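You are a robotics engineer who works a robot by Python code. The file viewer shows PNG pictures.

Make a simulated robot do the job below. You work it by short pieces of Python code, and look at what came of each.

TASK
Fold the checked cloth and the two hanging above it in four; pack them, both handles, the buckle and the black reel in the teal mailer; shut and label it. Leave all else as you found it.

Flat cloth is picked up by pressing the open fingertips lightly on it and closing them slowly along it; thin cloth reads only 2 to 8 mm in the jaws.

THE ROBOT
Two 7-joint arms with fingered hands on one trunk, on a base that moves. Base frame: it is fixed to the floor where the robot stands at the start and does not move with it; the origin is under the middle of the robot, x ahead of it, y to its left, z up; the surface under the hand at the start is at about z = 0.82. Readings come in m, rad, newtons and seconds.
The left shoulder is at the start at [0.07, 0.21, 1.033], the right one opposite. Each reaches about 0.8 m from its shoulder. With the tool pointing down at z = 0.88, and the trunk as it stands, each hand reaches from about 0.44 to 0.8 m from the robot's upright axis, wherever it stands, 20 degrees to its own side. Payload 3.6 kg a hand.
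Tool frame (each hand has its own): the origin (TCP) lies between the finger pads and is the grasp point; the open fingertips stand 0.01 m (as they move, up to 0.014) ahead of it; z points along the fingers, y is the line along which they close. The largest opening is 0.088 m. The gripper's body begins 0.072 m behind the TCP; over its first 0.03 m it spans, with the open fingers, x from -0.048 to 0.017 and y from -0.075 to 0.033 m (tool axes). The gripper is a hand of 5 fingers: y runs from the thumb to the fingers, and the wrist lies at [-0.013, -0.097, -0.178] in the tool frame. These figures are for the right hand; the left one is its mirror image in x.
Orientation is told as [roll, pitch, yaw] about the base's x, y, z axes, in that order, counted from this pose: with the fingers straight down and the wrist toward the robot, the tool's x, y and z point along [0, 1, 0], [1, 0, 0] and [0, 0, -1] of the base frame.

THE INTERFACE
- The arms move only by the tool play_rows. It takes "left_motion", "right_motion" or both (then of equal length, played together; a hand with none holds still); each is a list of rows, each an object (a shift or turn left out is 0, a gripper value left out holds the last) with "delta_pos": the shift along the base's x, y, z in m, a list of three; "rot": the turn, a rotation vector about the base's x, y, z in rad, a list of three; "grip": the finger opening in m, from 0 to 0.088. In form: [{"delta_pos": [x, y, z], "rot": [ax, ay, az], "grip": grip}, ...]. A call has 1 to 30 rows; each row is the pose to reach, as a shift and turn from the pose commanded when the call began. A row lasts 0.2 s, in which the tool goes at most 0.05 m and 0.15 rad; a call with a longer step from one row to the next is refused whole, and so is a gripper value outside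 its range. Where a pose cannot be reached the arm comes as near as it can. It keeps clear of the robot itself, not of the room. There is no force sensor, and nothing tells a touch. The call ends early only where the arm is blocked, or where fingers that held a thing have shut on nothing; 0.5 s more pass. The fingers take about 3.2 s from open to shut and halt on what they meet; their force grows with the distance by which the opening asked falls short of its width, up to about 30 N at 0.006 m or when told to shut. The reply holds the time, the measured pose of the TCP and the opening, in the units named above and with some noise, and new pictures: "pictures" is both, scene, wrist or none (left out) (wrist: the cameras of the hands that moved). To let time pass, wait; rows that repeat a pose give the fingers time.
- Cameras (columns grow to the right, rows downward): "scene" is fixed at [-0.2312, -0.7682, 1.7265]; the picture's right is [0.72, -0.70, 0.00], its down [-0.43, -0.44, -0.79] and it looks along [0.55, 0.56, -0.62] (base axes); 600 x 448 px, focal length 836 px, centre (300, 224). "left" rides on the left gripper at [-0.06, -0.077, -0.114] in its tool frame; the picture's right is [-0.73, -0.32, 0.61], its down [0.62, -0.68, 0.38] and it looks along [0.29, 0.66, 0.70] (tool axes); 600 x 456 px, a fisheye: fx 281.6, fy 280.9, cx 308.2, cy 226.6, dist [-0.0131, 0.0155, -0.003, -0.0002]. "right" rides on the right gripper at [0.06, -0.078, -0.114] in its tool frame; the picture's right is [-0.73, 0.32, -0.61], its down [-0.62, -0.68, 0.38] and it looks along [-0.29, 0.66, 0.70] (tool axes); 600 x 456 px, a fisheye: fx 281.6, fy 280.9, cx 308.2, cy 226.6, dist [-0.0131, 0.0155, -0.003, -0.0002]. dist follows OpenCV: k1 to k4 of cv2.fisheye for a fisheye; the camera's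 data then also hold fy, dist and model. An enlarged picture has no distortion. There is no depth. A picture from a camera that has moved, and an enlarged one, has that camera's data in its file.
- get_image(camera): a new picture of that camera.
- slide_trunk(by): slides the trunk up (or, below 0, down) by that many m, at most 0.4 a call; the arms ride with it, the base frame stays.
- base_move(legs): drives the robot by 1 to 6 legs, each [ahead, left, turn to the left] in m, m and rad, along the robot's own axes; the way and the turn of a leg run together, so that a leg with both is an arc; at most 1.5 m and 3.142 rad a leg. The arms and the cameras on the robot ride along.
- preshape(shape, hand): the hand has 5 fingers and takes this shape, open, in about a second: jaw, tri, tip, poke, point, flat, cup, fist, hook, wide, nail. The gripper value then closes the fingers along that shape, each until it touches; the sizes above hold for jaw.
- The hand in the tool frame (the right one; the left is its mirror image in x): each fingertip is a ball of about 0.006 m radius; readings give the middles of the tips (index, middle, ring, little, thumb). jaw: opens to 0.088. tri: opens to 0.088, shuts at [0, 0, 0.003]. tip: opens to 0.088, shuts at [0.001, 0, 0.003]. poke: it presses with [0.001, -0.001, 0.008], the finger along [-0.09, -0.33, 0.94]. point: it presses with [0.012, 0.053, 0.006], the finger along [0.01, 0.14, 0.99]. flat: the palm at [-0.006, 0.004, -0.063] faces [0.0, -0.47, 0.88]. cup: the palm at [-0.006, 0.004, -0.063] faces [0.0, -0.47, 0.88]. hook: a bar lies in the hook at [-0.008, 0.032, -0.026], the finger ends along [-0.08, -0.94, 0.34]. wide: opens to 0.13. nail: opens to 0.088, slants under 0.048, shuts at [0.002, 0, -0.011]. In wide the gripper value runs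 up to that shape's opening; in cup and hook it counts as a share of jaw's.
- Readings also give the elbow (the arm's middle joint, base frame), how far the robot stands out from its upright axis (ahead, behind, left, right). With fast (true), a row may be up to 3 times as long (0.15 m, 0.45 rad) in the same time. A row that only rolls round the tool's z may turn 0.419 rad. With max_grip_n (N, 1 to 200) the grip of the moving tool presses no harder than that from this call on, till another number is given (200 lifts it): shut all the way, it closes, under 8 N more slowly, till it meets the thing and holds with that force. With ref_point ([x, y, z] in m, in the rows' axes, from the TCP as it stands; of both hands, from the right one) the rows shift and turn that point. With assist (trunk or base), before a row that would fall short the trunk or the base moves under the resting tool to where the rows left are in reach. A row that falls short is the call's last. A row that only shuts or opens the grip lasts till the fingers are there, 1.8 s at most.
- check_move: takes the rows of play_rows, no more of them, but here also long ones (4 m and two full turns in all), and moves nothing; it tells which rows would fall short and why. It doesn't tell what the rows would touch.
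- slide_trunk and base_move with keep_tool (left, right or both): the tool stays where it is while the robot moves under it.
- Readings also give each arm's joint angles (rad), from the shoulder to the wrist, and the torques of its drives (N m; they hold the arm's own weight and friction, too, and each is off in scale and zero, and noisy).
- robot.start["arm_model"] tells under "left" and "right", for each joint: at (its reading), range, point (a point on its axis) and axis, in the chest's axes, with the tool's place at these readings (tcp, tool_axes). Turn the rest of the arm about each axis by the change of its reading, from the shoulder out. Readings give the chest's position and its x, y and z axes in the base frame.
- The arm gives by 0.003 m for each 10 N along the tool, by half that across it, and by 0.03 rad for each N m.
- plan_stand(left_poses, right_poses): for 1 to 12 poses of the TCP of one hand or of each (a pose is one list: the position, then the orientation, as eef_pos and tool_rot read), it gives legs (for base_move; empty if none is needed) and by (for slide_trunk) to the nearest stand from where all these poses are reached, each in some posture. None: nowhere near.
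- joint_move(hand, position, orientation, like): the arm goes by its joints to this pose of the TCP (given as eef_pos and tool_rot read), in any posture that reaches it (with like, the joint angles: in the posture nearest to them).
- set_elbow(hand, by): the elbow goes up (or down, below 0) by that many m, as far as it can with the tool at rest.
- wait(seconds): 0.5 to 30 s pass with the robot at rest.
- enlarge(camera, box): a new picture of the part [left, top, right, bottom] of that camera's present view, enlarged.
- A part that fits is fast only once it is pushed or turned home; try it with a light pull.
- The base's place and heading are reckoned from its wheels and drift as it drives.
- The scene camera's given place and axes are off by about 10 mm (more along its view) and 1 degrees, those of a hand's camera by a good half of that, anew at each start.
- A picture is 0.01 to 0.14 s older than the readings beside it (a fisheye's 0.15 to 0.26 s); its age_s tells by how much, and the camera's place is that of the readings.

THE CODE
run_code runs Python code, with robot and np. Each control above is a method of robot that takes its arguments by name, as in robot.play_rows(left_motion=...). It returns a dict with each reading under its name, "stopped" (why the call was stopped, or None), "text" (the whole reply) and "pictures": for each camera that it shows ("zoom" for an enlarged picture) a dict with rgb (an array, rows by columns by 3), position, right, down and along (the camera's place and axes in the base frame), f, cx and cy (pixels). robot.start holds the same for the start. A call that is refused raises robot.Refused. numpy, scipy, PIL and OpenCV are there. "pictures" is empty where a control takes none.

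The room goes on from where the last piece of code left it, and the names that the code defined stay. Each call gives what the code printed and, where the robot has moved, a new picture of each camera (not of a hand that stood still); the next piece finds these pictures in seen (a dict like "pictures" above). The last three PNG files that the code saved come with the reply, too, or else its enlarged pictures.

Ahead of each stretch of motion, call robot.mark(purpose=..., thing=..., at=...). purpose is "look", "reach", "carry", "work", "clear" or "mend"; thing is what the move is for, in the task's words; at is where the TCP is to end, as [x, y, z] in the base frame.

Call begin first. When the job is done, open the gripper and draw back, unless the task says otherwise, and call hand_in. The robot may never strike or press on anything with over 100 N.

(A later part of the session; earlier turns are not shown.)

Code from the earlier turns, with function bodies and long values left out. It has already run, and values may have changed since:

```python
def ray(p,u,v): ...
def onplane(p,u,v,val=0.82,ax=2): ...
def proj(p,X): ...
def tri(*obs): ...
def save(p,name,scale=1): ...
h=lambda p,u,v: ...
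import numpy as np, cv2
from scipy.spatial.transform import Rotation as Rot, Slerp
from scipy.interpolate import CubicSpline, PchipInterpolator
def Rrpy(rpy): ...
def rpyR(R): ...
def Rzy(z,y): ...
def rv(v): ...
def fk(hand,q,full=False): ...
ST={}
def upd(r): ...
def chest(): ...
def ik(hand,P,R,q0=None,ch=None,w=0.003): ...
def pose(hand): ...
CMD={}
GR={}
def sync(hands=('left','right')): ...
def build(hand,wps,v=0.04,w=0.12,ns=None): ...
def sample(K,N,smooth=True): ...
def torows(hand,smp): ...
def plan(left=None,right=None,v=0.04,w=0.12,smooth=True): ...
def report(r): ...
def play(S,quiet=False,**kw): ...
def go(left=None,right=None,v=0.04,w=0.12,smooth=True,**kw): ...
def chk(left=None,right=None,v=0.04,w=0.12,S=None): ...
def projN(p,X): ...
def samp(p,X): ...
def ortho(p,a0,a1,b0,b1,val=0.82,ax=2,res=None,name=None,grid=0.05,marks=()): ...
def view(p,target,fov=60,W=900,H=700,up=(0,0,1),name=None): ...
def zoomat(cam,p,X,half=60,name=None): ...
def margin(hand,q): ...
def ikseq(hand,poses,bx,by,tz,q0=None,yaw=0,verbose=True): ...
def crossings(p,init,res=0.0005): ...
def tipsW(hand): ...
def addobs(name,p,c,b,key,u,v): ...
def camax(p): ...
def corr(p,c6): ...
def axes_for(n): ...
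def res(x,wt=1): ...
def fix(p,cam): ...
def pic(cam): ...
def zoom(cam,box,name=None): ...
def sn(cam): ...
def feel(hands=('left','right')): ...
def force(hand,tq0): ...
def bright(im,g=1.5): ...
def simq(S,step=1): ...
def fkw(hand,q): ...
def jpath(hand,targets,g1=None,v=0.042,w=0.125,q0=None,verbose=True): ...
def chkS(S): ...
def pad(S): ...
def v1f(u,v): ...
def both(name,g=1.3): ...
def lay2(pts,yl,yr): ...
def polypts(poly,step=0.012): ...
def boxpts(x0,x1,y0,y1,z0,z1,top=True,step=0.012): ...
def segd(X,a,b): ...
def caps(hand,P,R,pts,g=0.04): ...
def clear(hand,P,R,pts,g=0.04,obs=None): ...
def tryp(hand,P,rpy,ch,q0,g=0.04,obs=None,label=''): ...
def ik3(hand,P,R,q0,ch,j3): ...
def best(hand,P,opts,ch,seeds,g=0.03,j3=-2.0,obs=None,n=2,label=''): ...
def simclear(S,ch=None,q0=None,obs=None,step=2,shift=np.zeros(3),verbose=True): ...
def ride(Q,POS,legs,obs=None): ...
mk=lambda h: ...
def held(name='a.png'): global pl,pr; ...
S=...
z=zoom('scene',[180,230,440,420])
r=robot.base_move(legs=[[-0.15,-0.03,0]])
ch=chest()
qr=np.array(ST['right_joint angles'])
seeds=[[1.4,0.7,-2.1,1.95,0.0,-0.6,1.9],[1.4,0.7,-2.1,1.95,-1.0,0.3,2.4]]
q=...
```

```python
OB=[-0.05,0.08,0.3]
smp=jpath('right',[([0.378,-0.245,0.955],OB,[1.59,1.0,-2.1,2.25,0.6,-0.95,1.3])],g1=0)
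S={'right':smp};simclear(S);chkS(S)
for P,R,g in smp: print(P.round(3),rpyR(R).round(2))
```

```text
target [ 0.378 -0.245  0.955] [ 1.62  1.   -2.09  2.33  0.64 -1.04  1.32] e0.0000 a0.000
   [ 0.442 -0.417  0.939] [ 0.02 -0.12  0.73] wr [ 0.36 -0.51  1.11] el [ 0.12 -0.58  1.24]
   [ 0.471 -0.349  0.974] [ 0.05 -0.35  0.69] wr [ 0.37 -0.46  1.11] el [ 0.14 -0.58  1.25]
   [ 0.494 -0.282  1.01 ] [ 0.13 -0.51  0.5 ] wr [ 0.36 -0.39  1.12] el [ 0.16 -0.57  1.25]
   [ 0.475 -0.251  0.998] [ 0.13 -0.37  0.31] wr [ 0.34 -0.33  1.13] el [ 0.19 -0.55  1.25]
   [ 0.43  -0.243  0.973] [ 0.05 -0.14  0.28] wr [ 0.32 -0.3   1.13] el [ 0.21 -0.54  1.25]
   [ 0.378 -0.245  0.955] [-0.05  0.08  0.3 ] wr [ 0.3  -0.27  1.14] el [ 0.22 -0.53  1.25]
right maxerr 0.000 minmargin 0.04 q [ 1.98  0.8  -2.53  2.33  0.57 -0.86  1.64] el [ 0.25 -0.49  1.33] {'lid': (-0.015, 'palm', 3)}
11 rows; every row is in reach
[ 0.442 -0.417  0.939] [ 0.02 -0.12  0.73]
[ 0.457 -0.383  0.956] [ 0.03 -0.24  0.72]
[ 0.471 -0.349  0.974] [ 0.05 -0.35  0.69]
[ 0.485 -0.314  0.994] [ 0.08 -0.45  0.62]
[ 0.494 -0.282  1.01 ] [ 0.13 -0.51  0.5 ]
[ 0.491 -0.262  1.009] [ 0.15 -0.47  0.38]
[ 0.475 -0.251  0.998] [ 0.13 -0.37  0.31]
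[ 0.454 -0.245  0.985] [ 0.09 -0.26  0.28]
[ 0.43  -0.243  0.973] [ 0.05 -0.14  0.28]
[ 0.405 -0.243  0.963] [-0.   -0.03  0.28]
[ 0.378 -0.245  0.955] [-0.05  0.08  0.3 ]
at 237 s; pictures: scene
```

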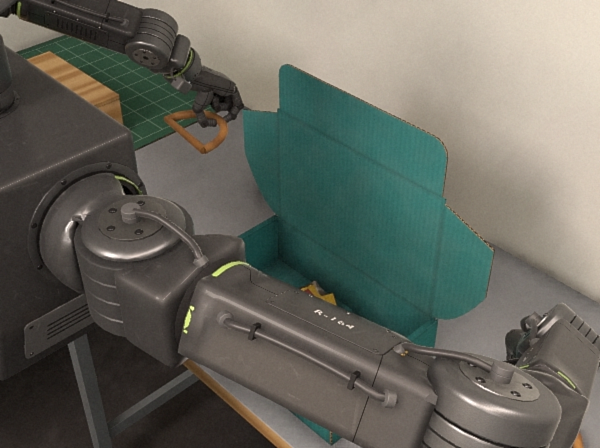

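```python
from scipy.optimize import least_squares
def wpath(hand,pts,rpy,qseed,g1=None,j3=None,v=0.042,w=0.125,q0=None,sw=(0,1),P0=None,R0=None,verbose=True):
    """TCP follows pts; wrist joints and j3 go evenly (over share sw of the way)"""
    q=np.array(ST[hand+'_joint angles']) if q0 is None else np.array(q0);ch=chest();Re=Rrpy(rpy) if np.ndim(rpy)==1 else rpy
    P0=CMD[hand][0] if P0 is None else P0;R0=CMD[hand][1] if R0 is None else R0
    qe,e=ik3(hand,np.array(pts[-1]),Re,np.array(qseed),ch,q[2] if j3 is None else j3)
    X=np.array([P0]+[np.array(p,float) for p in pts]);t=np.r_[0,np.cumsum(np.linalg.norm(np.diff(X,axis=0),axis=1))];f=PchipInterpolator(t/t[-1],X)
    N=100;PP=[];RR=[];QQ=[];qq=q.copy()
    for s in np.linspace(0,1,N):
        u=np.clip((s-sw[0])/(sw[1]-sw[0]),0,1);qq=qq.copy();qq[[2,4,5,6]]=(q+(qe-q)*u)[[2,4,5,6]]
        def res(x):
            z=qq.copy();z[[0,1,3]]=x;return fkw(hand,z)[0]-f(s)
        qq[[0,1,3]]=least_squares(res,qq[[0,1,3]]).x;PP.append(f(s));RR.append(fkw(hand,qq)[1]);QQ.append(qq)
    r0=Rot.from_matrix(R0@RR[0].T).as_rotvec();r1=Rot.from_matrix(Re@RR[-1].T).as_rotvec();s=np.linspace(0,1,N)
    RR=[rv(r0*(1-s[i])+r1*s[i])@RR[i] for i in range(N)]
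    c=np.r_[0,np.cumsum([max(np.linalg.norm(PP[i+1]-PP[i])/v,Rot.from_matrix(RR[i+1]@RR[i].T).magnitude()/w,abs(QQ[i+1]-QQ[i]).max()/0.2) for i in range(N-1)])]
    def resample(n):
        idx=[int(np.argmin(abs(c-c[-1]*k/n))) for k in range(1,n+1)];idx[-1]=N-1;g0=GR[hand];gg=g0 if g1 is None else g1
        return [(PP[i],RR[i],g0+(gg-g0)*min(1,1.3*(k+1)/n)) for k,i in enumerate(idx)],idx
    smp,idx=resample(int(np.ceil(c[-1])));worst={}
    for i in idx:
        p=fk(hand,QQ[i],True)[2]@ch[1].T+ch[0];cl=clear(hand,PP[i],RR[i],p,0.045)
        if verbose: print('  ',PP[i].round(3),rpyR(RR[i]).round(2),QQ[i].round(2),cl)
    wpath.resample=lambda n:resample(n)[0];wpath.q=QQ[-1];print('e %.4f'%e)
    return smp
smp=wpath('right',[[0.40,-0.40,0.95],[0.378,-0.31,0.955],[0.375,-0.25,0.935],[0.377,-0.242,0.88]],OB,[1.4,0.9,-2.1,2.1,0.45,-0.9,1.4],g1=0)
S={'right':smp};chkS(S)
```

```text
[ 0.418 -0.44   0.934] [ 0.03 -0.1   0.68] [ 1.56  1.46 -2.08  1.8  -1.09  0.42  2.36] {'lid': (0.047, 'fing2')}
   [ 0.41  -0.424  0.943] [ 0.07 -0.21  0.62] [ 1.54  1.52 -2.08  1.88 -0.98  0.32  2.29] {'lid': (0.037, 'fing2')}
   [ 0.402 -0.405  0.949] [ 0.12 -0.29  0.54] [ 1.5   1.56 -2.08  1.96 -0.85  0.2   2.2 ] {'lid': (0.032, 'fing2')}
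   [ 0.392 -0.377  0.952] [ 0.18 -0.35  0.44] [ 1.44  1.57 -2.08  2.07 -0.67  0.03  2.09] {'lid': (0.029, 'fing2')}
   [ 0.383 -0.344  0.954] [ 0.25 -0.37  0.34] [ 1.39  1.55 -2.08  2.18 -0.48 -0.15  1.97] {'lid': (0.029, 'fing2')}
   [ 0.378 -0.311  0.955] [ 0.28 -0.34  0.27] [ 1.37  1.49 -2.08  2.27 -0.28 -0.33  1.84] {'lid': (0.035, 'fing2'), 'box': (0.026, 'thumb')}
   [ 0.376 -0.273  0.948] [ 0.26 -0.27  0.27] [ 1.38  1.36 -2.08  2.32 -0.09 -0.52  1.72] {'lid': (0.036, 'fing2'), 'box': (0.023, 'thumb')}
   [ 0.375 -0.25   0.935] [ 0.19 -0.18  0.28] [ 1.39  1.23 -2.08  2.33  0.09 -0.68  1.61] {'lid': (0.035, 'fing2'), 'box': (0.031, 'fing')}
   [ 0.375 -0.245  0.919] [ 0.11 -0.09  0.29] [ 1.39  1.13 -2.08  2.3   0.22 -0.8   1.53] {'lid': (0.033, 'fing2'), 'box': (0.024, 'fing')}
   [ 0.376 -0.243  0.901] [ 0.04 -0.01  0.3 ] [ 1.39  1.04 -2.08  2.26  0.31 -0.89  1.46] {'lid': (0.031, 'fing2'), 'box': (0.022, 'fing')}
   [ 0.377 -0.242  0.88 ] [-0.05  0.08  0.3 ] [ 1.38  0.93 -2.08  2.19  0.41 -0.98  1.4 ] {'lid': (0.028, 'fing2'), 'box': (0.025, 'fing')}
e 0.0000
11 rows; every row is in reach
at 237 s; pictures: scene
```

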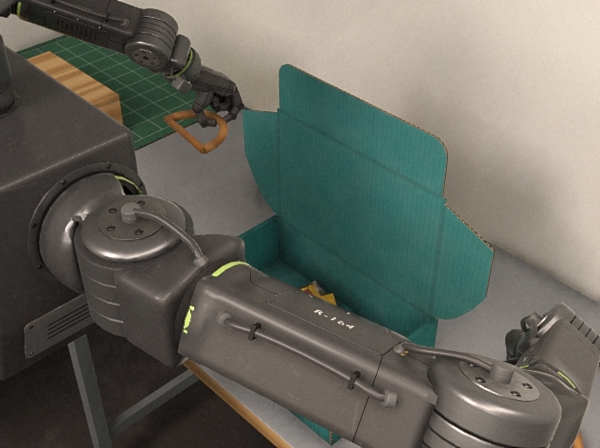

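```python
for sw in ((0.3,1),):
    smp=wpath('right',[[0.408,-0.39,0.948],[0.385,-0.31,0.952],[0.376,-0.248,0.932],[0.377,-0.242,0.865]],OB,[1.4,0.9,-2.1,2.1,0.45,-0.9,1.4],g1=0,sw=sw)
S={'right':smp+[(np.array([0.377,-0.242,z]),Rrpy(OB),0) for z in (0.845,0.833)]};chkS(S)
```

```text
[ 0.416 -0.419  0.941] [ 0.02 -0.05  0.78] [ 1.6   1.42 -2.08  1.83 -1.19  0.51  2.42] {'lid': (0.029, 'fing2')}
   [ 0.406 -0.382  0.949] [ 0.04 -0.07  0.87] [ 1.61  1.41 -2.08  1.91 -1.19  0.51  2.42] {'lid': (0.005, 'fing2')}
   [ 0.4   -0.363  0.95 ] [ 0.08 -0.16  0.84] [ 1.58  1.43 -2.08  1.95 -1.09  0.42  2.36] {'lid': (0.004, 'fing2'), 'box': (0.048, 'fing')}
   [ 0.395 -0.349  0.951] [ 0.12 -0.24  0.78] [ 1.53  1.45 -2.08  1.99 -0.98  0.31  2.28] {'lid': (0.01, 'fing2'), 'box': (0.044, 'fing')}
   [ 0.389 -0.329  0.952] [ 0.18 -0.32  0.68] [ 1.48  1.46 -2.08  2.05 -0.82  0.16  2.18] {'lid': (0.016, 'fing2'), 'box': (0.042, 'fing')}
   [ 0.385 -0.31   0.952] [ 0.23 -0.36  0.57] [ 1.42  1.45 -2.08  2.12 -0.66  0.02  2.08] {'lid': (0.022, 'fing2'), 'box': (0.026, 'thumb')}
   [ 0.381 -0.284  0.949] [ 0.28 -0.37  0.47] [ 1.38  1.41 -2.08  2.19 -0.48 -0.16  1.97] {'lid': (0.028, 'fing2'), 'box': (0.015, 'thumb')}
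   [ 0.377 -0.256  0.939] [ 0.29 -0.32  0.4 ] [ 1.34  1.32 -2.08  2.24 -0.28 -0.35  1.84] {'lid': (0.032, 'fing2'), 'box': (0.026, 'thumb')}
   [ 0.376 -0.247  0.928] [ 0.25 -0.25  0.34] [ 1.34  1.25 -2.08  2.27 -0.1  -0.52  1.72] {'lid': (0.033, 'fing2'), 'box': (0.029, 'fing')}
   [ 0.376 -0.245  0.915] [ 0.19 -0.17  0.31] [ 1.34  1.18 -2.08  2.27  0.03 -0.65  1.64] {'lid': (0.033, 'fing2'), 'box': (0.023, 'fing')}
   [ 0.376 -0.243  0.898] [ 0.11 -0.08  0.3 ] [ 1.34  1.09 -2.08  2.25  0.17 -0.77  1.55] {'lid': (0.032, 'fing2'), 'box': (0.022, 'fing')}
   [ 0.377 -0.242  0.88 ] [0.03 0.   0.3 ] [ 1.34  1.   -2.08  2.2   0.28 -0.88  1.48] {'lid': (0.03, 'fing2'), 'box': (0.023, 'fing2')}
   [ 0.377 -0.242  0.865] [-0.05  0.08  0.3 ] [ 1.33  0.92 -2.08  2.15  0.37 -0.97  1.42] {'lid': (0.033, 'fing2'), 'box': (0.022, 'palm')}
e 0.0000
15 rows; every row is in reach
at 237 s; pictures: scene
```

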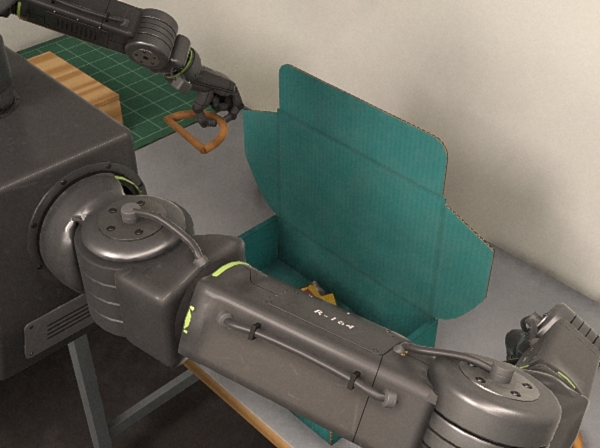

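```python
smp=wpath('right',[[0.394,-0.39,0.95],[0.378,-0.31,0.957],[0.375,-0.248,0.935],[0.377,-0.242,0.865]],OB,[1.4,0.9,-2.1,2.1,0.45,-0.9,1.4],g1=0,sw=(0.25,1))
S={'right':smp+[(np.array([0.377,-0.242,z]),Rrpy(OB),0) for z in (0.848,0.838)]}
if chkS(S):
    robot.mark(purpose='carry',thing='buckle',at=[0.377,-0.242,0.822])
    play(S);feel(['right']);pr=pic('right');ortho(pr,0.26,0.48,-0.32,-0.1,0.823,2,name='a.png',grid=0.02)
```

```text
[ 0.407 -0.422  0.941] [ 0.03 -0.05  0.77] [ 1.6   1.45 -2.08  1.85 -1.19  0.51  2.42] {'lid': (0.037, 'fing2')}
   [ 0.393 -0.388  0.95 ] [ 0.06 -0.11  0.82] [ 1.6   1.47 -2.08  1.94 -1.16  0.49  2.4 ] {'lid': (0.018, 'fing2')}
   [ 0.389 -0.371  0.953] [ 0.11 -0.21  0.76] [ 1.56  1.5  -2.08  1.99 -1.03  0.37  2.32] {'lid': (0.017, 'fing2')}
   [ 0.384 -0.351  0.955] [ 0.16 -0.29  0.68] [ 1.5   1.52 -2.08  2.05 -0.89  0.23  2.23] {'lid': (0.021, 'fing2')}
   [ 0.38  -0.327  0.957] [ 0.22 -0.36  0.57] [ 1.44  1.51 -2.08  2.12 -0.72  0.07  2.12] {'lid': (0.027, 'fing2'), 'box': (0.042, 'thumb')}
   [ 0.377 -0.301  0.956] [ 0.27 -0.38  0.47] [ 1.39  1.47 -2.08  2.19 -0.53 -0.11  2.  ] {'lid': (0.031, 'fing2'), 'box': (0.024, 'thumb')}
   [ 0.376 -0.266  0.948] [ 0.3  -0.34  0.39] [ 1.36  1.37 -2.08  2.25 -0.32 -0.31  1.86] {'lid': (0.034, 'fing2'), 'box': (0.024, 'thumb')}
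   [ 0.375 -0.248  0.935] [ 0.27 -0.27  0.35] [ 1.35  1.27 -2.08  2.28 -0.13 -0.49  1.74] {'lid': (0.034, 'fing2'), 'box': (0.033, 'thumb')}
   [ 0.375 -0.245  0.919] [ 0.2  -0.18  0.31] [ 1.35  1.19 -2.08  2.28  0.04 -0.65  1.63] {'lid': (0.033, 'fing2'), 'box': (0.024, 'fing')}
   [ 0.376 -0.243  0.901] [ 0.12 -0.09  0.3 ] [ 1.35  1.1  -2.08  2.26  0.16 -0.77  1.55] {'lid': (0.033, 'fing2'), 'box': (0.021, 'fing')}
   [ 0.376 -0.242  0.884] [ 0.04 -0.01  0.3 ] [ 1.34  1.02 -2.08  2.21  0.27 -0.87  1.49] {'lid': (0.03, 'fing2'), 'box': (0.023, 'fing2')}
   [ 0.377 -0.242  0.865] [-0.05  0.08  0.3 ] [ 1.33  0.92 -2.08  2.15  0.37 -0.97  1.42] {'lid': (0.033, 'fing2'), 'box': (0.022, 'palm')}
e 0.0000
14 rows; every row is in reach
t=240.9 stopped=None
 left p=[0.5    0.1969 0.9848] rpy=[-0.005  0.002 -0.201] w=0.0099 err=[-0.0009  0.0007  0.0005] q=[ 1.74  1.14 -2.08  1.92  0.98 -0.72  0.91]
 right p=[ 0.3761 -0.2419  0.8386] rpy=[-0.051  0.079  0.297] w=0.0372 err=[-0.0009  0.0001  0.0006] q=[ 1.38  0.84 -2.22  2.09  0.28 -0.92  1.57]
right cmd [ 0.377 -0.242  0.838] err [-0.0009  0.0001  0.0006] w 0.0372 tq [11.32, 0.97, 4.8, 2.17, -0.28, 0.01, 0.05]
    tips [[0.0016, 0.0245, -0.011], [-0.0079, -0.0019, -0.0476], [0.001, -0.0254, -0.0105]] lowest [0.8415 0.8805 0.8863 0.8924 0.845 ]
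at 241 s; pictures: scene, right, a.png
```

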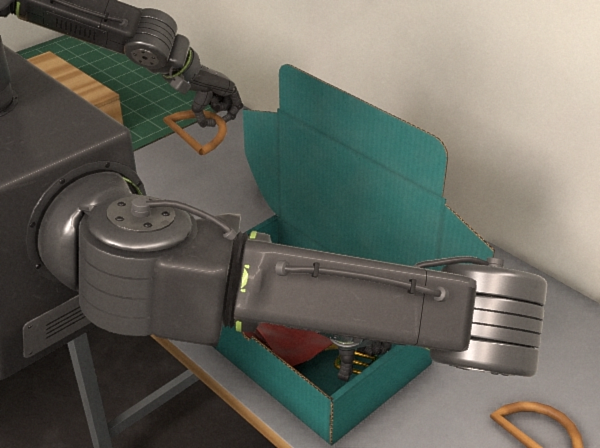

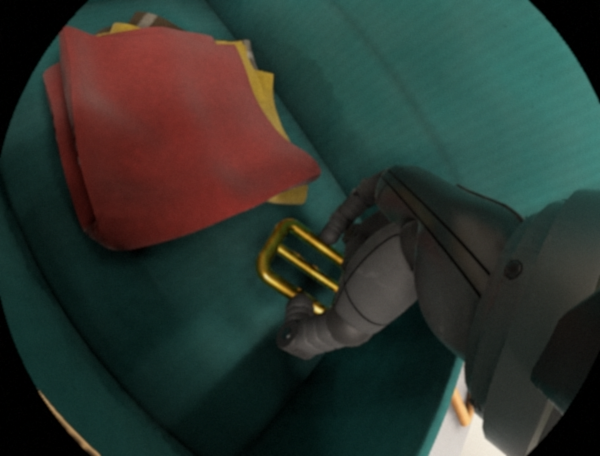

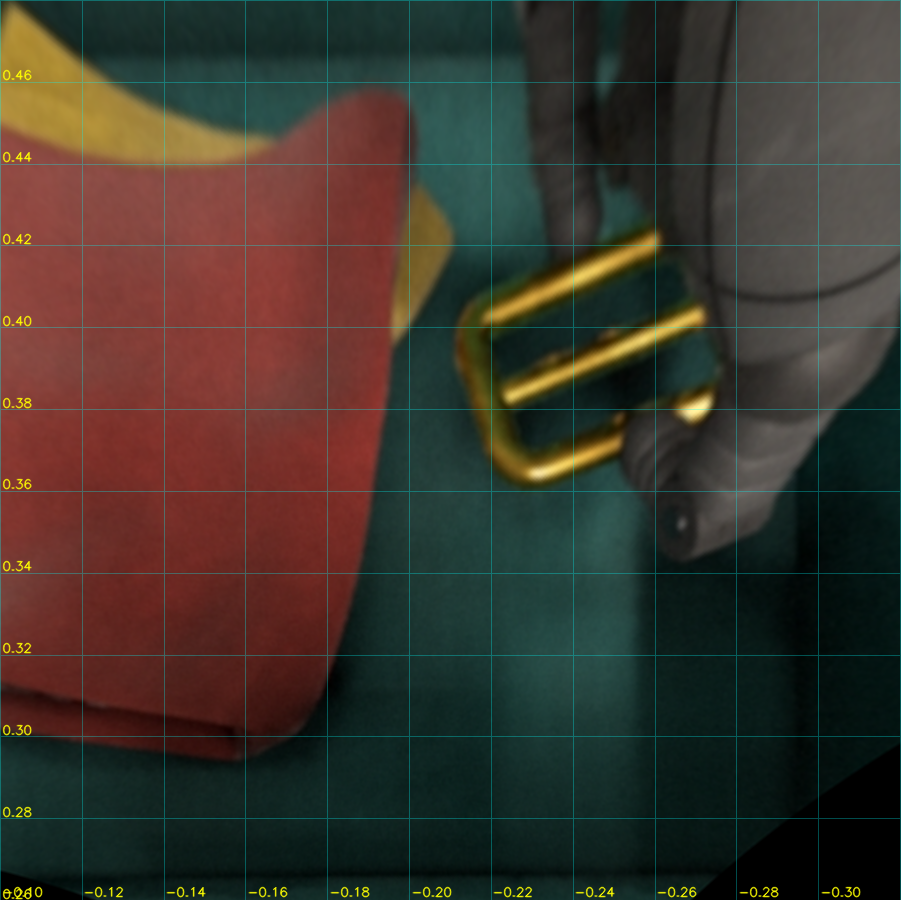

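```python
S=plan(right=[([0.377,-0.239,0.8235],[-0.06,0.05,0.3],0,2),([0.377,-0.239,0.8235],[-0.06,0.05,0.3],0.05,1)],smooth=False)
play(S);feel(['right'])
pr=pic('right');z=zoomat('right',pr,pose('right')[0],90);save(bright(z['rgb'],1.5),'a.png')
ps=pic('scene');z=zoom('scene',[480,360,600,448]);ortho(z,0.42,0.54,-0.56,-0.40,0.826,2,name='b.png',grid=0.02)
```

```text
t=242.7 stopped=None
 left p=[0.5    0.1969 0.9847] rpy=[-0.005  0.002 -0.201] w=0.0086 err=[-0.0009  0.0007  0.0004] q=[ 1.74  1.14 -2.08  1.92  0.98 -0.72  0.91]
 right p=[ 0.3762 -0.239   0.8238] rpy=[-0.061  0.049  0.304] w=0.0500 err=[-0.0008  0.      0.0003] q=[ 1.27  0.84 -2.15  2.06  0.2  -0.93  1.56]
right cmd [ 0.377  -0.239   0.8235] err [-0.0008  0.      0.0003] w 0.05 tq [10.35, 1.15, 4.48, 2.67, -0.37, -0.04, 0.08]
    tips [[-0.0005, 0.0307, -0.0088], [-0.0083, -0.0023, -0.0396], [-0.0003, -0.0309, -0.0102]] lowest [0.8251 0.8579 0.8663 0.8726 0.8295]
at 243 s; pictures: scene, right, a.png, b.png
```

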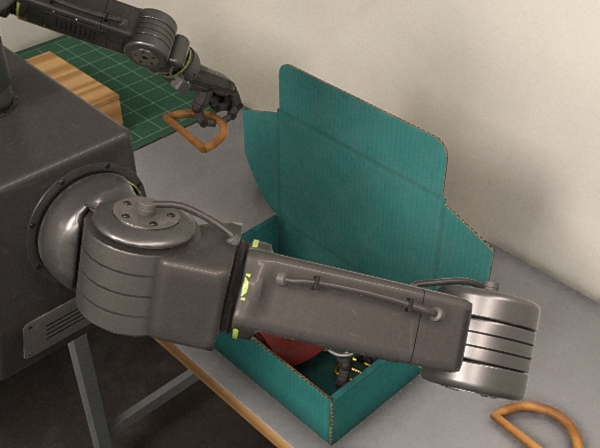

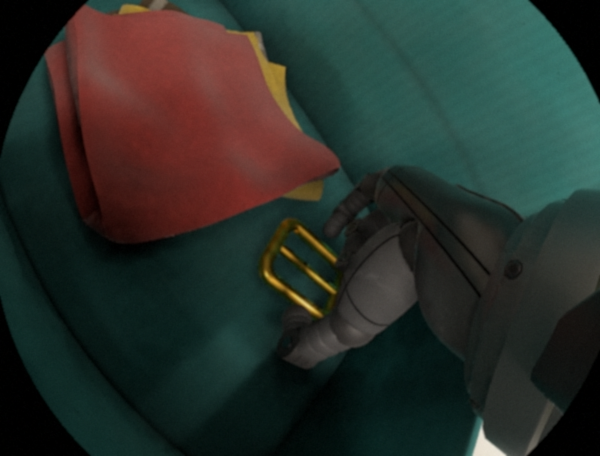

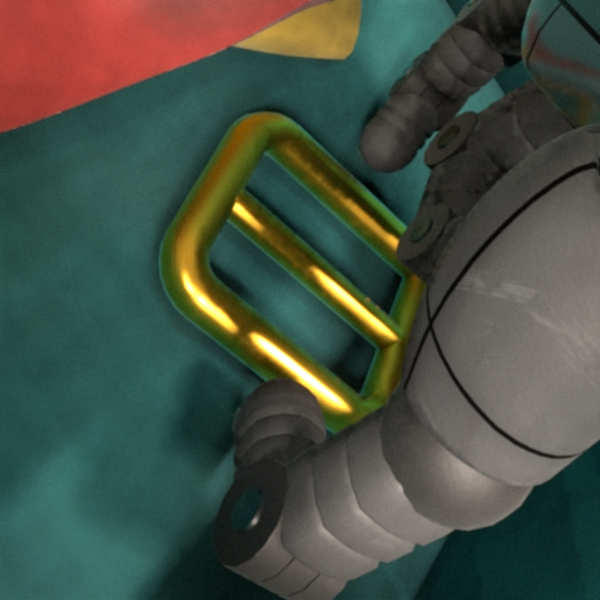

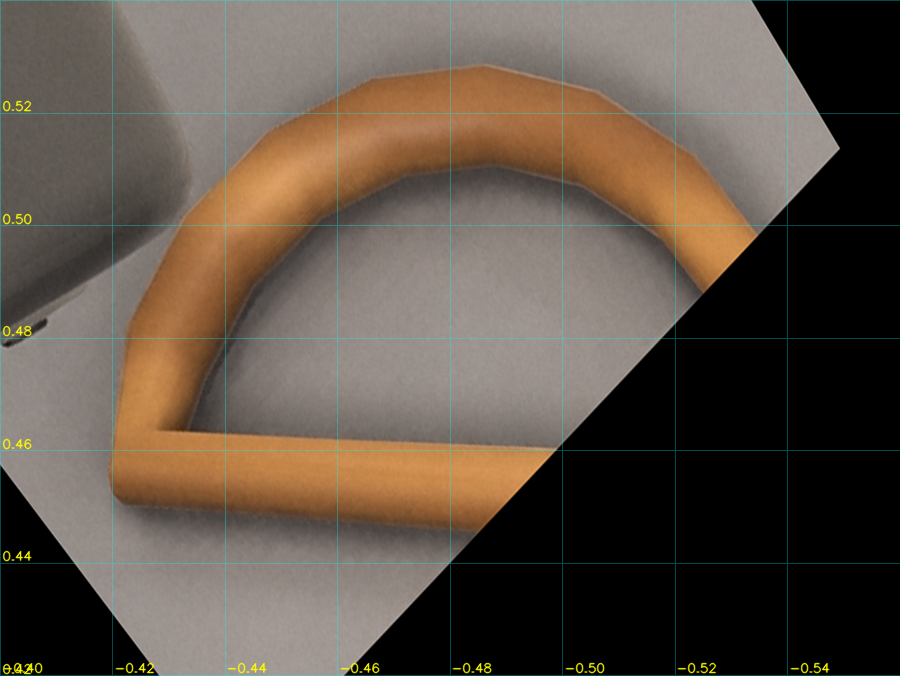

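```python
OH=[0,0,-0.06];OL=[0,0.05,-0.2]
S=plan(left=[([0.425,0.17,0.98],[0,0,-0.2],0,3),([0.39,0.06,0.965],[0,0,-0.25],0,4),([0.385,-0.07,0.945],[0,0.03,-0.25],0,4),([0.39,-0.118,0.915],OL,0,2),([0.39,-0.12,0.868],OL,0,3)],
       right=[([0.377,-0.239,0.85],[-0.05,0.03,0.28],0.05,1),([0.378,-0.245,0.925],[0,-0.03,0.15],0.045,2),([0.385,-0.31,0.955],[0,-0.05,0.0],0.035,2),([0.43,-0.42,0.94],[0,-0.03,-0.06],0.028,4),([0.505,-0.48,0.875],OH,0.028,4),([0.515,-0.485,0.84],OH,0.028,3)])
print({k:len(v) for k,v in S.items()})
Q=simclear(S);chkS(S)
q=np.array(ST['right_joint angles']);q2=np.array(ST['left_joint angles'])
for (P,R,g),(P2,R2,g2) in zip(S['right'],S['left']):
    q,e,a=ik('right',P,R,q);q2,e,a=ik('left',P2,R2,q2);print(P.round(3),q.round(2),'|',P2.round(3),q2.round(2))
```

```text
{'left': 16, 'right': 16}
left maxerr 0.000 minmargin 0.07 q [ 1.29  0.24 -1.97  1.85  0.53 -1.28  1.76] el [0.33 0.18 1.16] {'lid': (0.031, 'palm', 12), 'box': (0.037, 'palm', 15)}
right maxerr 0.000 minmargin 0.14 q [ 1.38  1.05 -2.13  1.39  0.81 -0.34  1.1 ] el [ 0.2  -0.54  1.21] {'lid': (0.021, 'fing2', 6), 'box': (0.019, 'palm', 0)}
16 rows; every row is in reach
[ 0.377 -0.239  0.85 ] [ 1.32  0.89 -2.14  2.13  0.24 -0.96  1.55] | [0.47  0.192 0.983] [ 1.73  1.2  -2.09  2.04  0.9  -0.77  0.98]
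[ 0.377 -0.241  0.89 ] [ 1.38  0.95 -2.11  2.24  0.28 -1.04  1.57] | [0.443 0.182 0.982] [ 1.72  1.24 -2.09  2.15  0.81 -0.82  1.06]
[ 0.378 -0.245  0.925] [ 1.44  1.01 -2.07  2.33  0.33 -1.09  1.59] | [0.425 0.17  0.98 ] [ 1.7   1.25 -2.09  2.23  0.74 -0.86  1.13]
[ 0.38  -0.271  0.945] [ 1.49  1.11 -2.06  2.37  0.38 -1.11  1.58] | [0.412 0.151 0.977] [ 1.68  1.22 -2.08  2.28  0.68 -0.91  1.21]
[ 0.385 -0.31   0.955] [ 1.53  1.23 -2.06  2.37  0.41 -1.07  1.53] | [0.402 0.123 0.974] [ 1.64  1.15 -2.07  2.33  0.62 -0.97  1.31]
[ 0.392 -0.34   0.954] [ 1.55  1.31 -2.07  2.32  0.45 -0.99  1.45] | [0.394 0.092 0.969] [ 1.6   1.05 -2.05  2.35  0.58 -1.04  1.41]
[ 0.403 -0.37   0.951] [ 1.57  1.36 -2.07  2.25  0.5  -0.9   1.36] | [0.39  0.06  0.965] [ 1.57  0.93 -2.02  2.34  0.55 -1.11  1.49]
[ 0.416 -0.398  0.946] [ 1.58  1.39 -2.08  2.16  0.55 -0.82  1.29] | [0.388 0.028 0.961] [ 1.54  0.81 -2.    2.32  0.56 -1.18  1.56]
[ 0.43 -0.42  0.94] [ 1.58  1.38 -2.08  2.07  0.6  -0.76  1.23] | [ 0.386 -0.006  0.957] [ 1.51  0.68 -1.97  2.27  0.58 -1.24  1.62]
[ 0.449 -0.44   0.929] [ 1.58  1.35 -2.09  1.95  0.66 -0.68  1.17] | [ 0.385 -0.04   0.952] [ 1.48  0.56 -1.94  2.21  0.6  -1.29  1.66]
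[ 0.472 -0.458  0.911] [ 1.55  1.27 -2.11  1.8   0.72 -0.58  1.13] | [ 0.385 -0.07   0.945] [ 1.45  0.45 -1.92  2.14  0.62 -1.32  1.69]
[ 0.493 -0.473  0.892] [ 1.52  1.19 -2.13  1.64  0.79 -0.49  1.08] | [ 0.388 -0.1    0.932] [ 1.41  0.34 -1.91  2.04  0.63 -1.34  1.72]
[ 0.505 -0.48   0.875] [ 1.49  1.13 -2.15  1.54  0.83 -0.43  1.06] | [ 0.39  -0.118  0.915] [ 1.37  0.27 -1.91  1.95  0.62 -1.34  1.74]
[ 0.51  -0.483  0.862] [ 1.45  1.1  -2.14  1.48  0.83 -0.39  1.07] | [ 0.39  -0.119  0.9  ] [ 1.34  0.26 -1.93  1.92  0.59 -1.32  1.74]
[ 0.514 -0.484  0.85 ] [ 1.42  1.07 -2.14  1.43  0.82 -0.36  1.09] | [ 0.39  -0.12   0.884] [ 1.32  0.25 -1.95  1.89  0.56 -1.3   1.75]
[ 0.515 -0.485  0.84 ] [ 1.38  1.05 -2.13  1.39  0.81 -0.34  1.1 ] | [ 0.39  -0.12   0.868] [ 1.29  0.24 -1.97  1.85  0.53 -1.28  1.76]
at 243 s; pictures: scene
```

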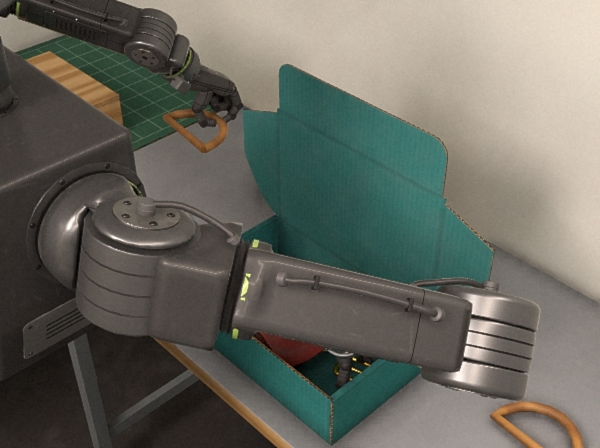

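```python
OL=[0,0.0,-0.3]
S=plan(left=[([0.425,0.17,0.98],[0,0,-0.22],0,3),([0.39,0.06,0.965],[0,0,-0.3],0,4),([0.385,-0.07,0.945],[0,0.0,-0.33],0,4),([0.39,-0.122,0.915],OL,0,2),([0.39,-0.126,0.868],OL,0,3)],
       right=[([0.377,-0.239,0.85],[-0.05,0.03,0.28],0.05,1),([0.378,-0.245,0.925],[0,-0.03,0.15],0.045,2),([0.385,-0.31,0.955],[0,-0.05,0.0],0.035,2),([0.43,-0.42,0.94],[0,-0.03,-0.06],0.028,4),([0.505,-0.48,0.875],OH,0.028,4),([0.515,-0.485,0.84],OH,0.028,3)])
robot.mark(purpose='carry',thing='handle',at=[0.39,-0.126,0.855])
play(S);feel()
pl=pic('left');pr=pic('right');ps=pic('scene')
z=zoomat('right',pr,[0.485,-0.485,0.826],125);ortho(z,0.42,0.55,-0.57,-0.40,0.8265,2,name='b.png',grid=0.01)
zs=zoom('scene',[200,240,400,400],'a.png')
```

```text
t=246.9 stopped=None
 left p=[ 0.3893 -0.1265  0.8686] rpy=[-0.002 -0.002 -0.305] w=0.0086 err=[-0.0007 -0.0005  0.0006] q=[ 1.33  0.24 -2.04  1.88  0.45 -1.21  1.77]
 right p=[ 0.5139 -0.4865  0.8397] rpy=[ 0.002  0.    -0.059] w=0.0281 err=[-0.0011 -0.0015 -0.0003] q=[ 1.4   1.05 -2.15  1.41  0.78 -0.34  1.14]
left cmd [ 0.39  -0.126  0.868] err [-0.0007 -0.0005  0.0006] w 0.0086 tq [14.87, 1.87, 3.97, 4.63, -0.51, -0.1, 0.49]
    tips [[-0.0038, 0.0088, -0.0095], [0.0071, -0.0017, -0.048], [-0.0024, -0.0136, -0.011]] lowest [0.8721 0.9106 0.9164 0.9213 0.8736]
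right cmd [ 0.515 -0.485  0.84 ] err [-0.0011 -0.0015 -0.0003] w 0.0281 tq [11.33, 1.82, 4.94, -0.26, -0.2, 0.11, 0.1]
    tips [[0.0017, 0.0201, -0.0109], [-0.0063, -0.0031, -0.0397], [0.0005, -0.0201, -0.0119]] lowest [0.8446 0.8734 0.8789 0.8855 0.8456]
at 247 s; pictures: scene, right, left, b.png, a.png
```

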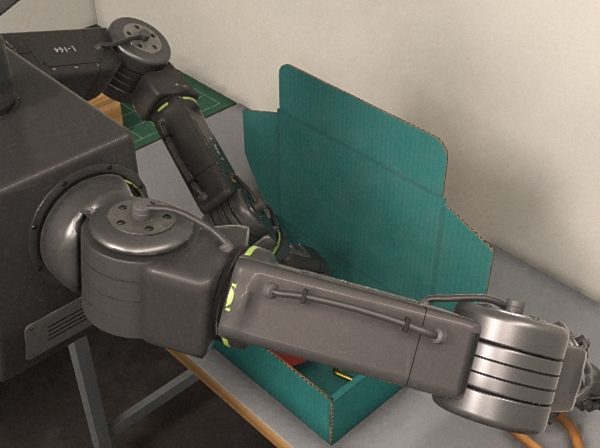

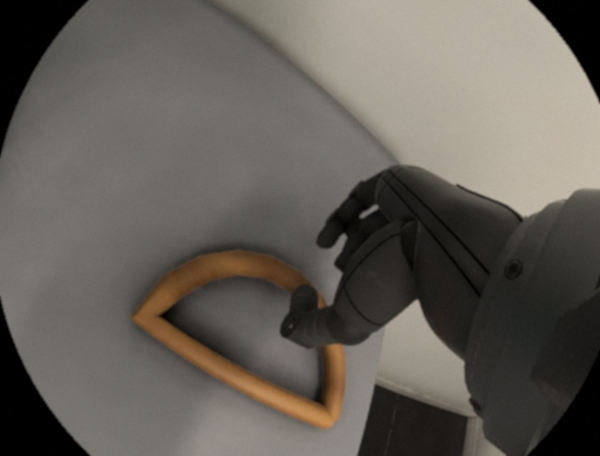

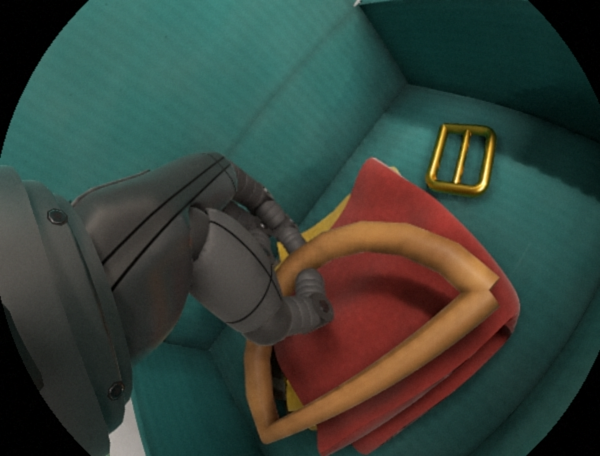

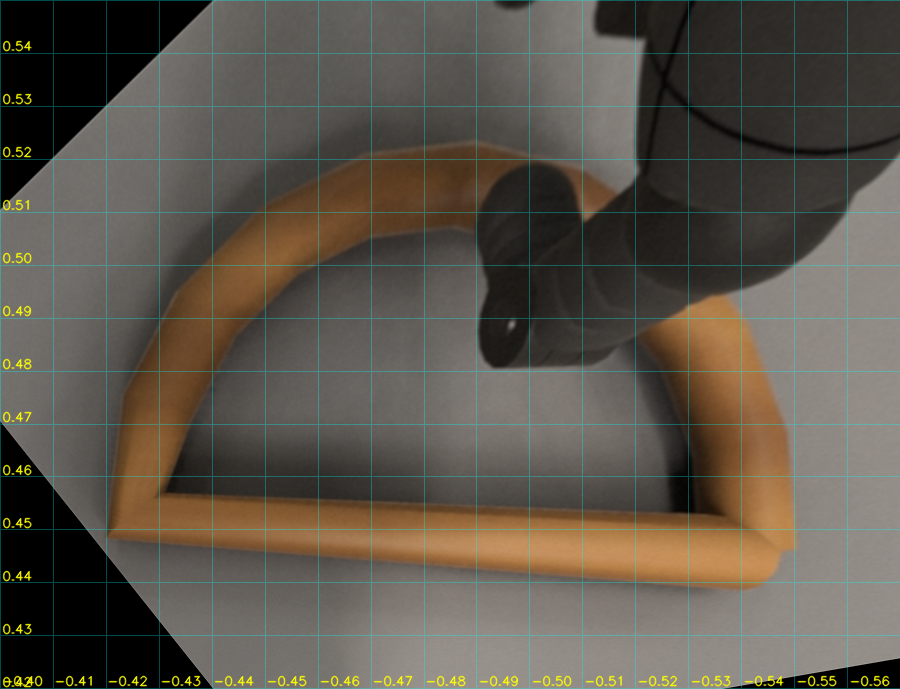

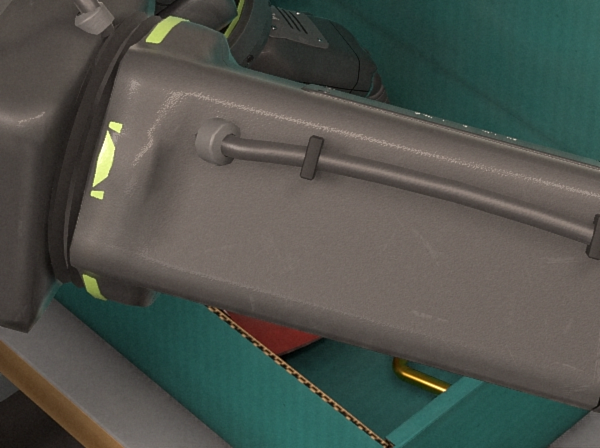

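```python
S=plan(left=[([0.398,-0.126,0.848],[0,0,-0.27],0,4)],right=[([0.5152,-0.4872,0.8135],OH,0.028,4)])
play(S);feel()
pl=pic('left');pr=pic('right')
z1=zoomat('left',pl,pose('left')[0]+[-0.03,0,0.01],130);z2=zoomat('right',pr,[0.515,-0.487,0.826],60)
save(bright(np.hstack([z1['rgb'],z2['rgb']]),1.3),'a.png')
```

```text
t=248.1 stopped=None
 left p=[ 0.3972 -0.1256  0.8488] rpy=[ 0.     0.002 -0.274] w=0.0086 err=[-0.0008  0.0004  0.0008] q=[ 1.28  0.22 -2.04  1.81  0.43 -1.19  1.77]
 right p=[ 0.5149 -0.4887  0.815 ] rpy=[ 0.002 -0.002 -0.059] w=0.0283 err=[-0.0003 -0.0015  0.0015] q=[ 1.31  1.01 -2.11  1.32  0.73 -0.29  1.18]
left cmd [ 0.398 -0.126  0.848] err [-0.0008  0.0004  0.0008] w 0.0086 tq [14.02, 0.79, 3.96, 4.15, -0.56, -0.05, 0.4]
    tips [[-0.0038, 0.0088, -0.0095], [0.0071, -0.0017, -0.048], [-0.0024, -0.0136, -0.011]] lowest [0.8523 0.8908 0.8966 0.9016 0.8538]
right cmd [ 0.5152 -0.4872  0.8135] err [-0.0003 -0.0015  0.0015] w 0.0283 tq [9.52, 2.57, 3.99, -0.08, -0.1, 0.06, 0.11]
    tips [[0.0024, 0.0205, -0.0109], [-0.0063, -0.0031, -0.0397], [0.0005, -0.0201, -0.0119]] lowest [0.8199 0.8487 0.8541 0.8608 0.8209]
at 248 s; pictures: scene, right, left, a.png
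```

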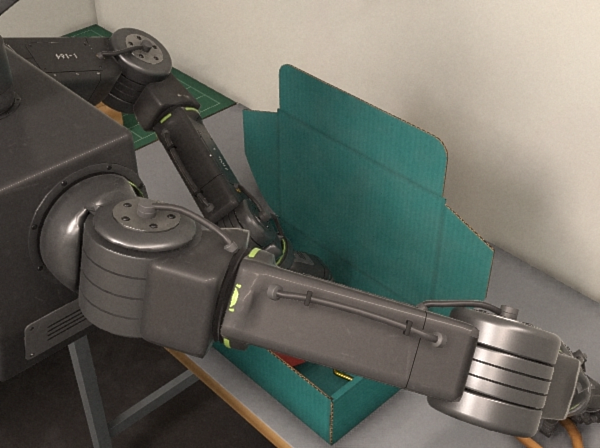

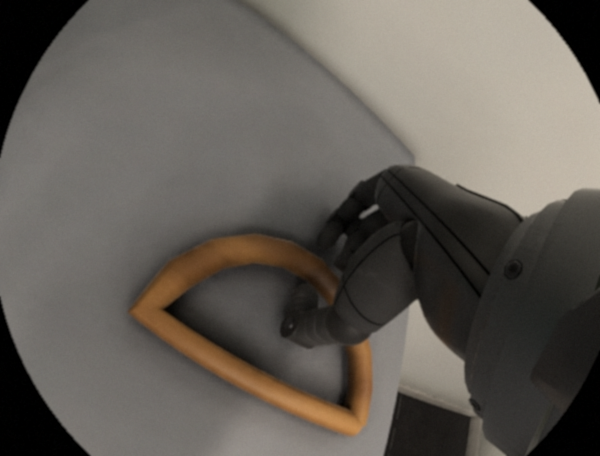

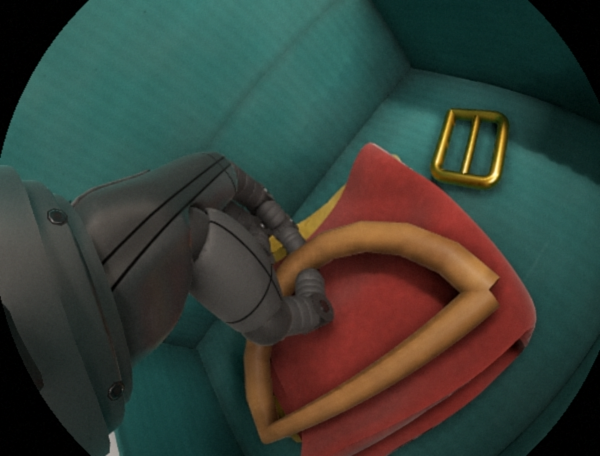

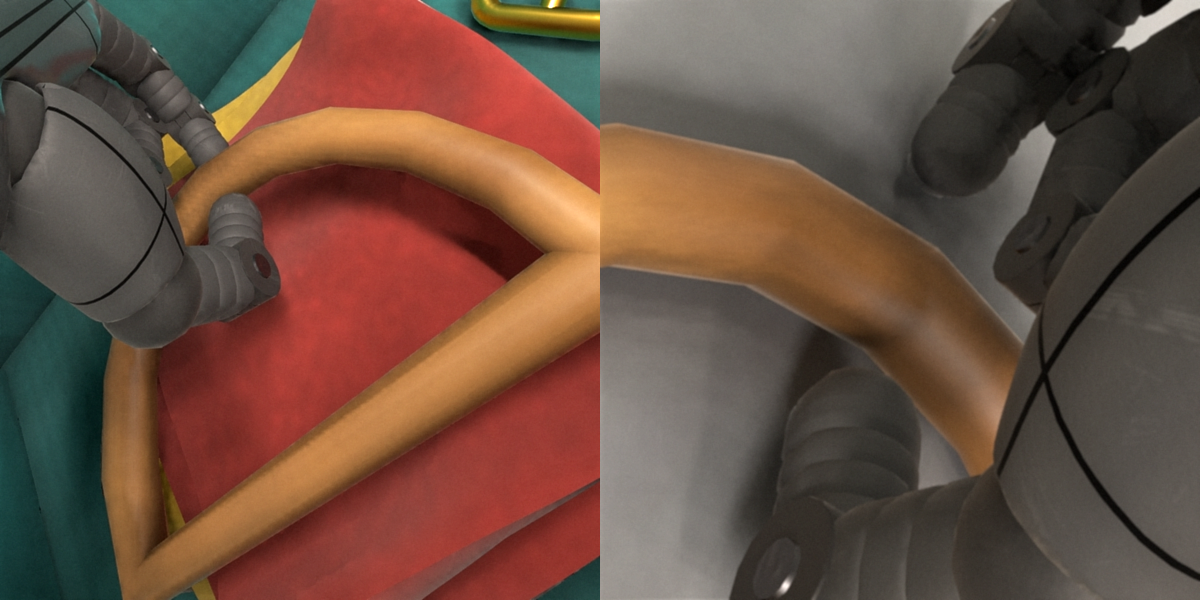

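```python
S={'left':[(CMD['left'][0]+[0,0,-0.004],CMD['left'][1],0.0),(CMD['left'][0]+[0,0,-0.004],CMD['left'][1],0.034)],'right':[(CMD['right'][0],CMD['right'][1],0.0)]*2}
play(S,max_grip_n=5);feel()
pl=pic('left');pr=pic('right')
z1=zoomat('left',pl,pose('left')[0]+[-0.03,0,0.01],130);z2=zoomat('right',pr,[0.515,-0.487,0.826],60)
save(bright(np.hstack([z1['rgb'],z2['rgb']]),1.3),'a.png')
```

```text
t=250.1 stopped=None
 left p=[ 0.3976 -0.1256  0.8448] rpy=[ 0.     0.    -0.274] w=0.0333 err=[-0.0004  0.0004  0.0008] q=[ 1.28  0.22 -2.04  1.8   0.42 -1.18  1.77]
 right p=[ 0.5142 -0.4883  0.8141] rpy=[ 0.002  0.    -0.059] w=0.0114 err=[-0.001  -0.0011  0.0006] q=[ 1.31  1.01 -2.1   1.32  0.73 -0.3   1.18]
left cmd [ 0.398 -0.126  0.844] err [-0.0004  0.0004  0.0008] w 0.0333 tq [14.31, 0.71, 3.89, 4.29, -0.44, -0.11, 0.45]
    tips [[-0.0009, 0.0225, -0.0095], [0.0075, -0.0028, -0.04], [-0.0002, -0.0238, -0.0112]] lowest [0.8483 0.8788 0.8862 0.8923 0.85  ]
right cmd [ 0.5152 -0.4872  0.8135] err [-0.001  -0.0011  0.0006] w 0.0114 tq [11.32, 2.07, 4.13, -0.54, -0.03, 0.04, 0.04]
    tips [[0.0033, 0.0101, -0.0111], [-0.0071, -0.0032, -0.0462], [0.0023, -0.0128, -0.0122]] lowest [0.8192 0.8543 0.859  0.8636 0.8203]
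at 250 s; pictures: scene, right, left, a.png
```

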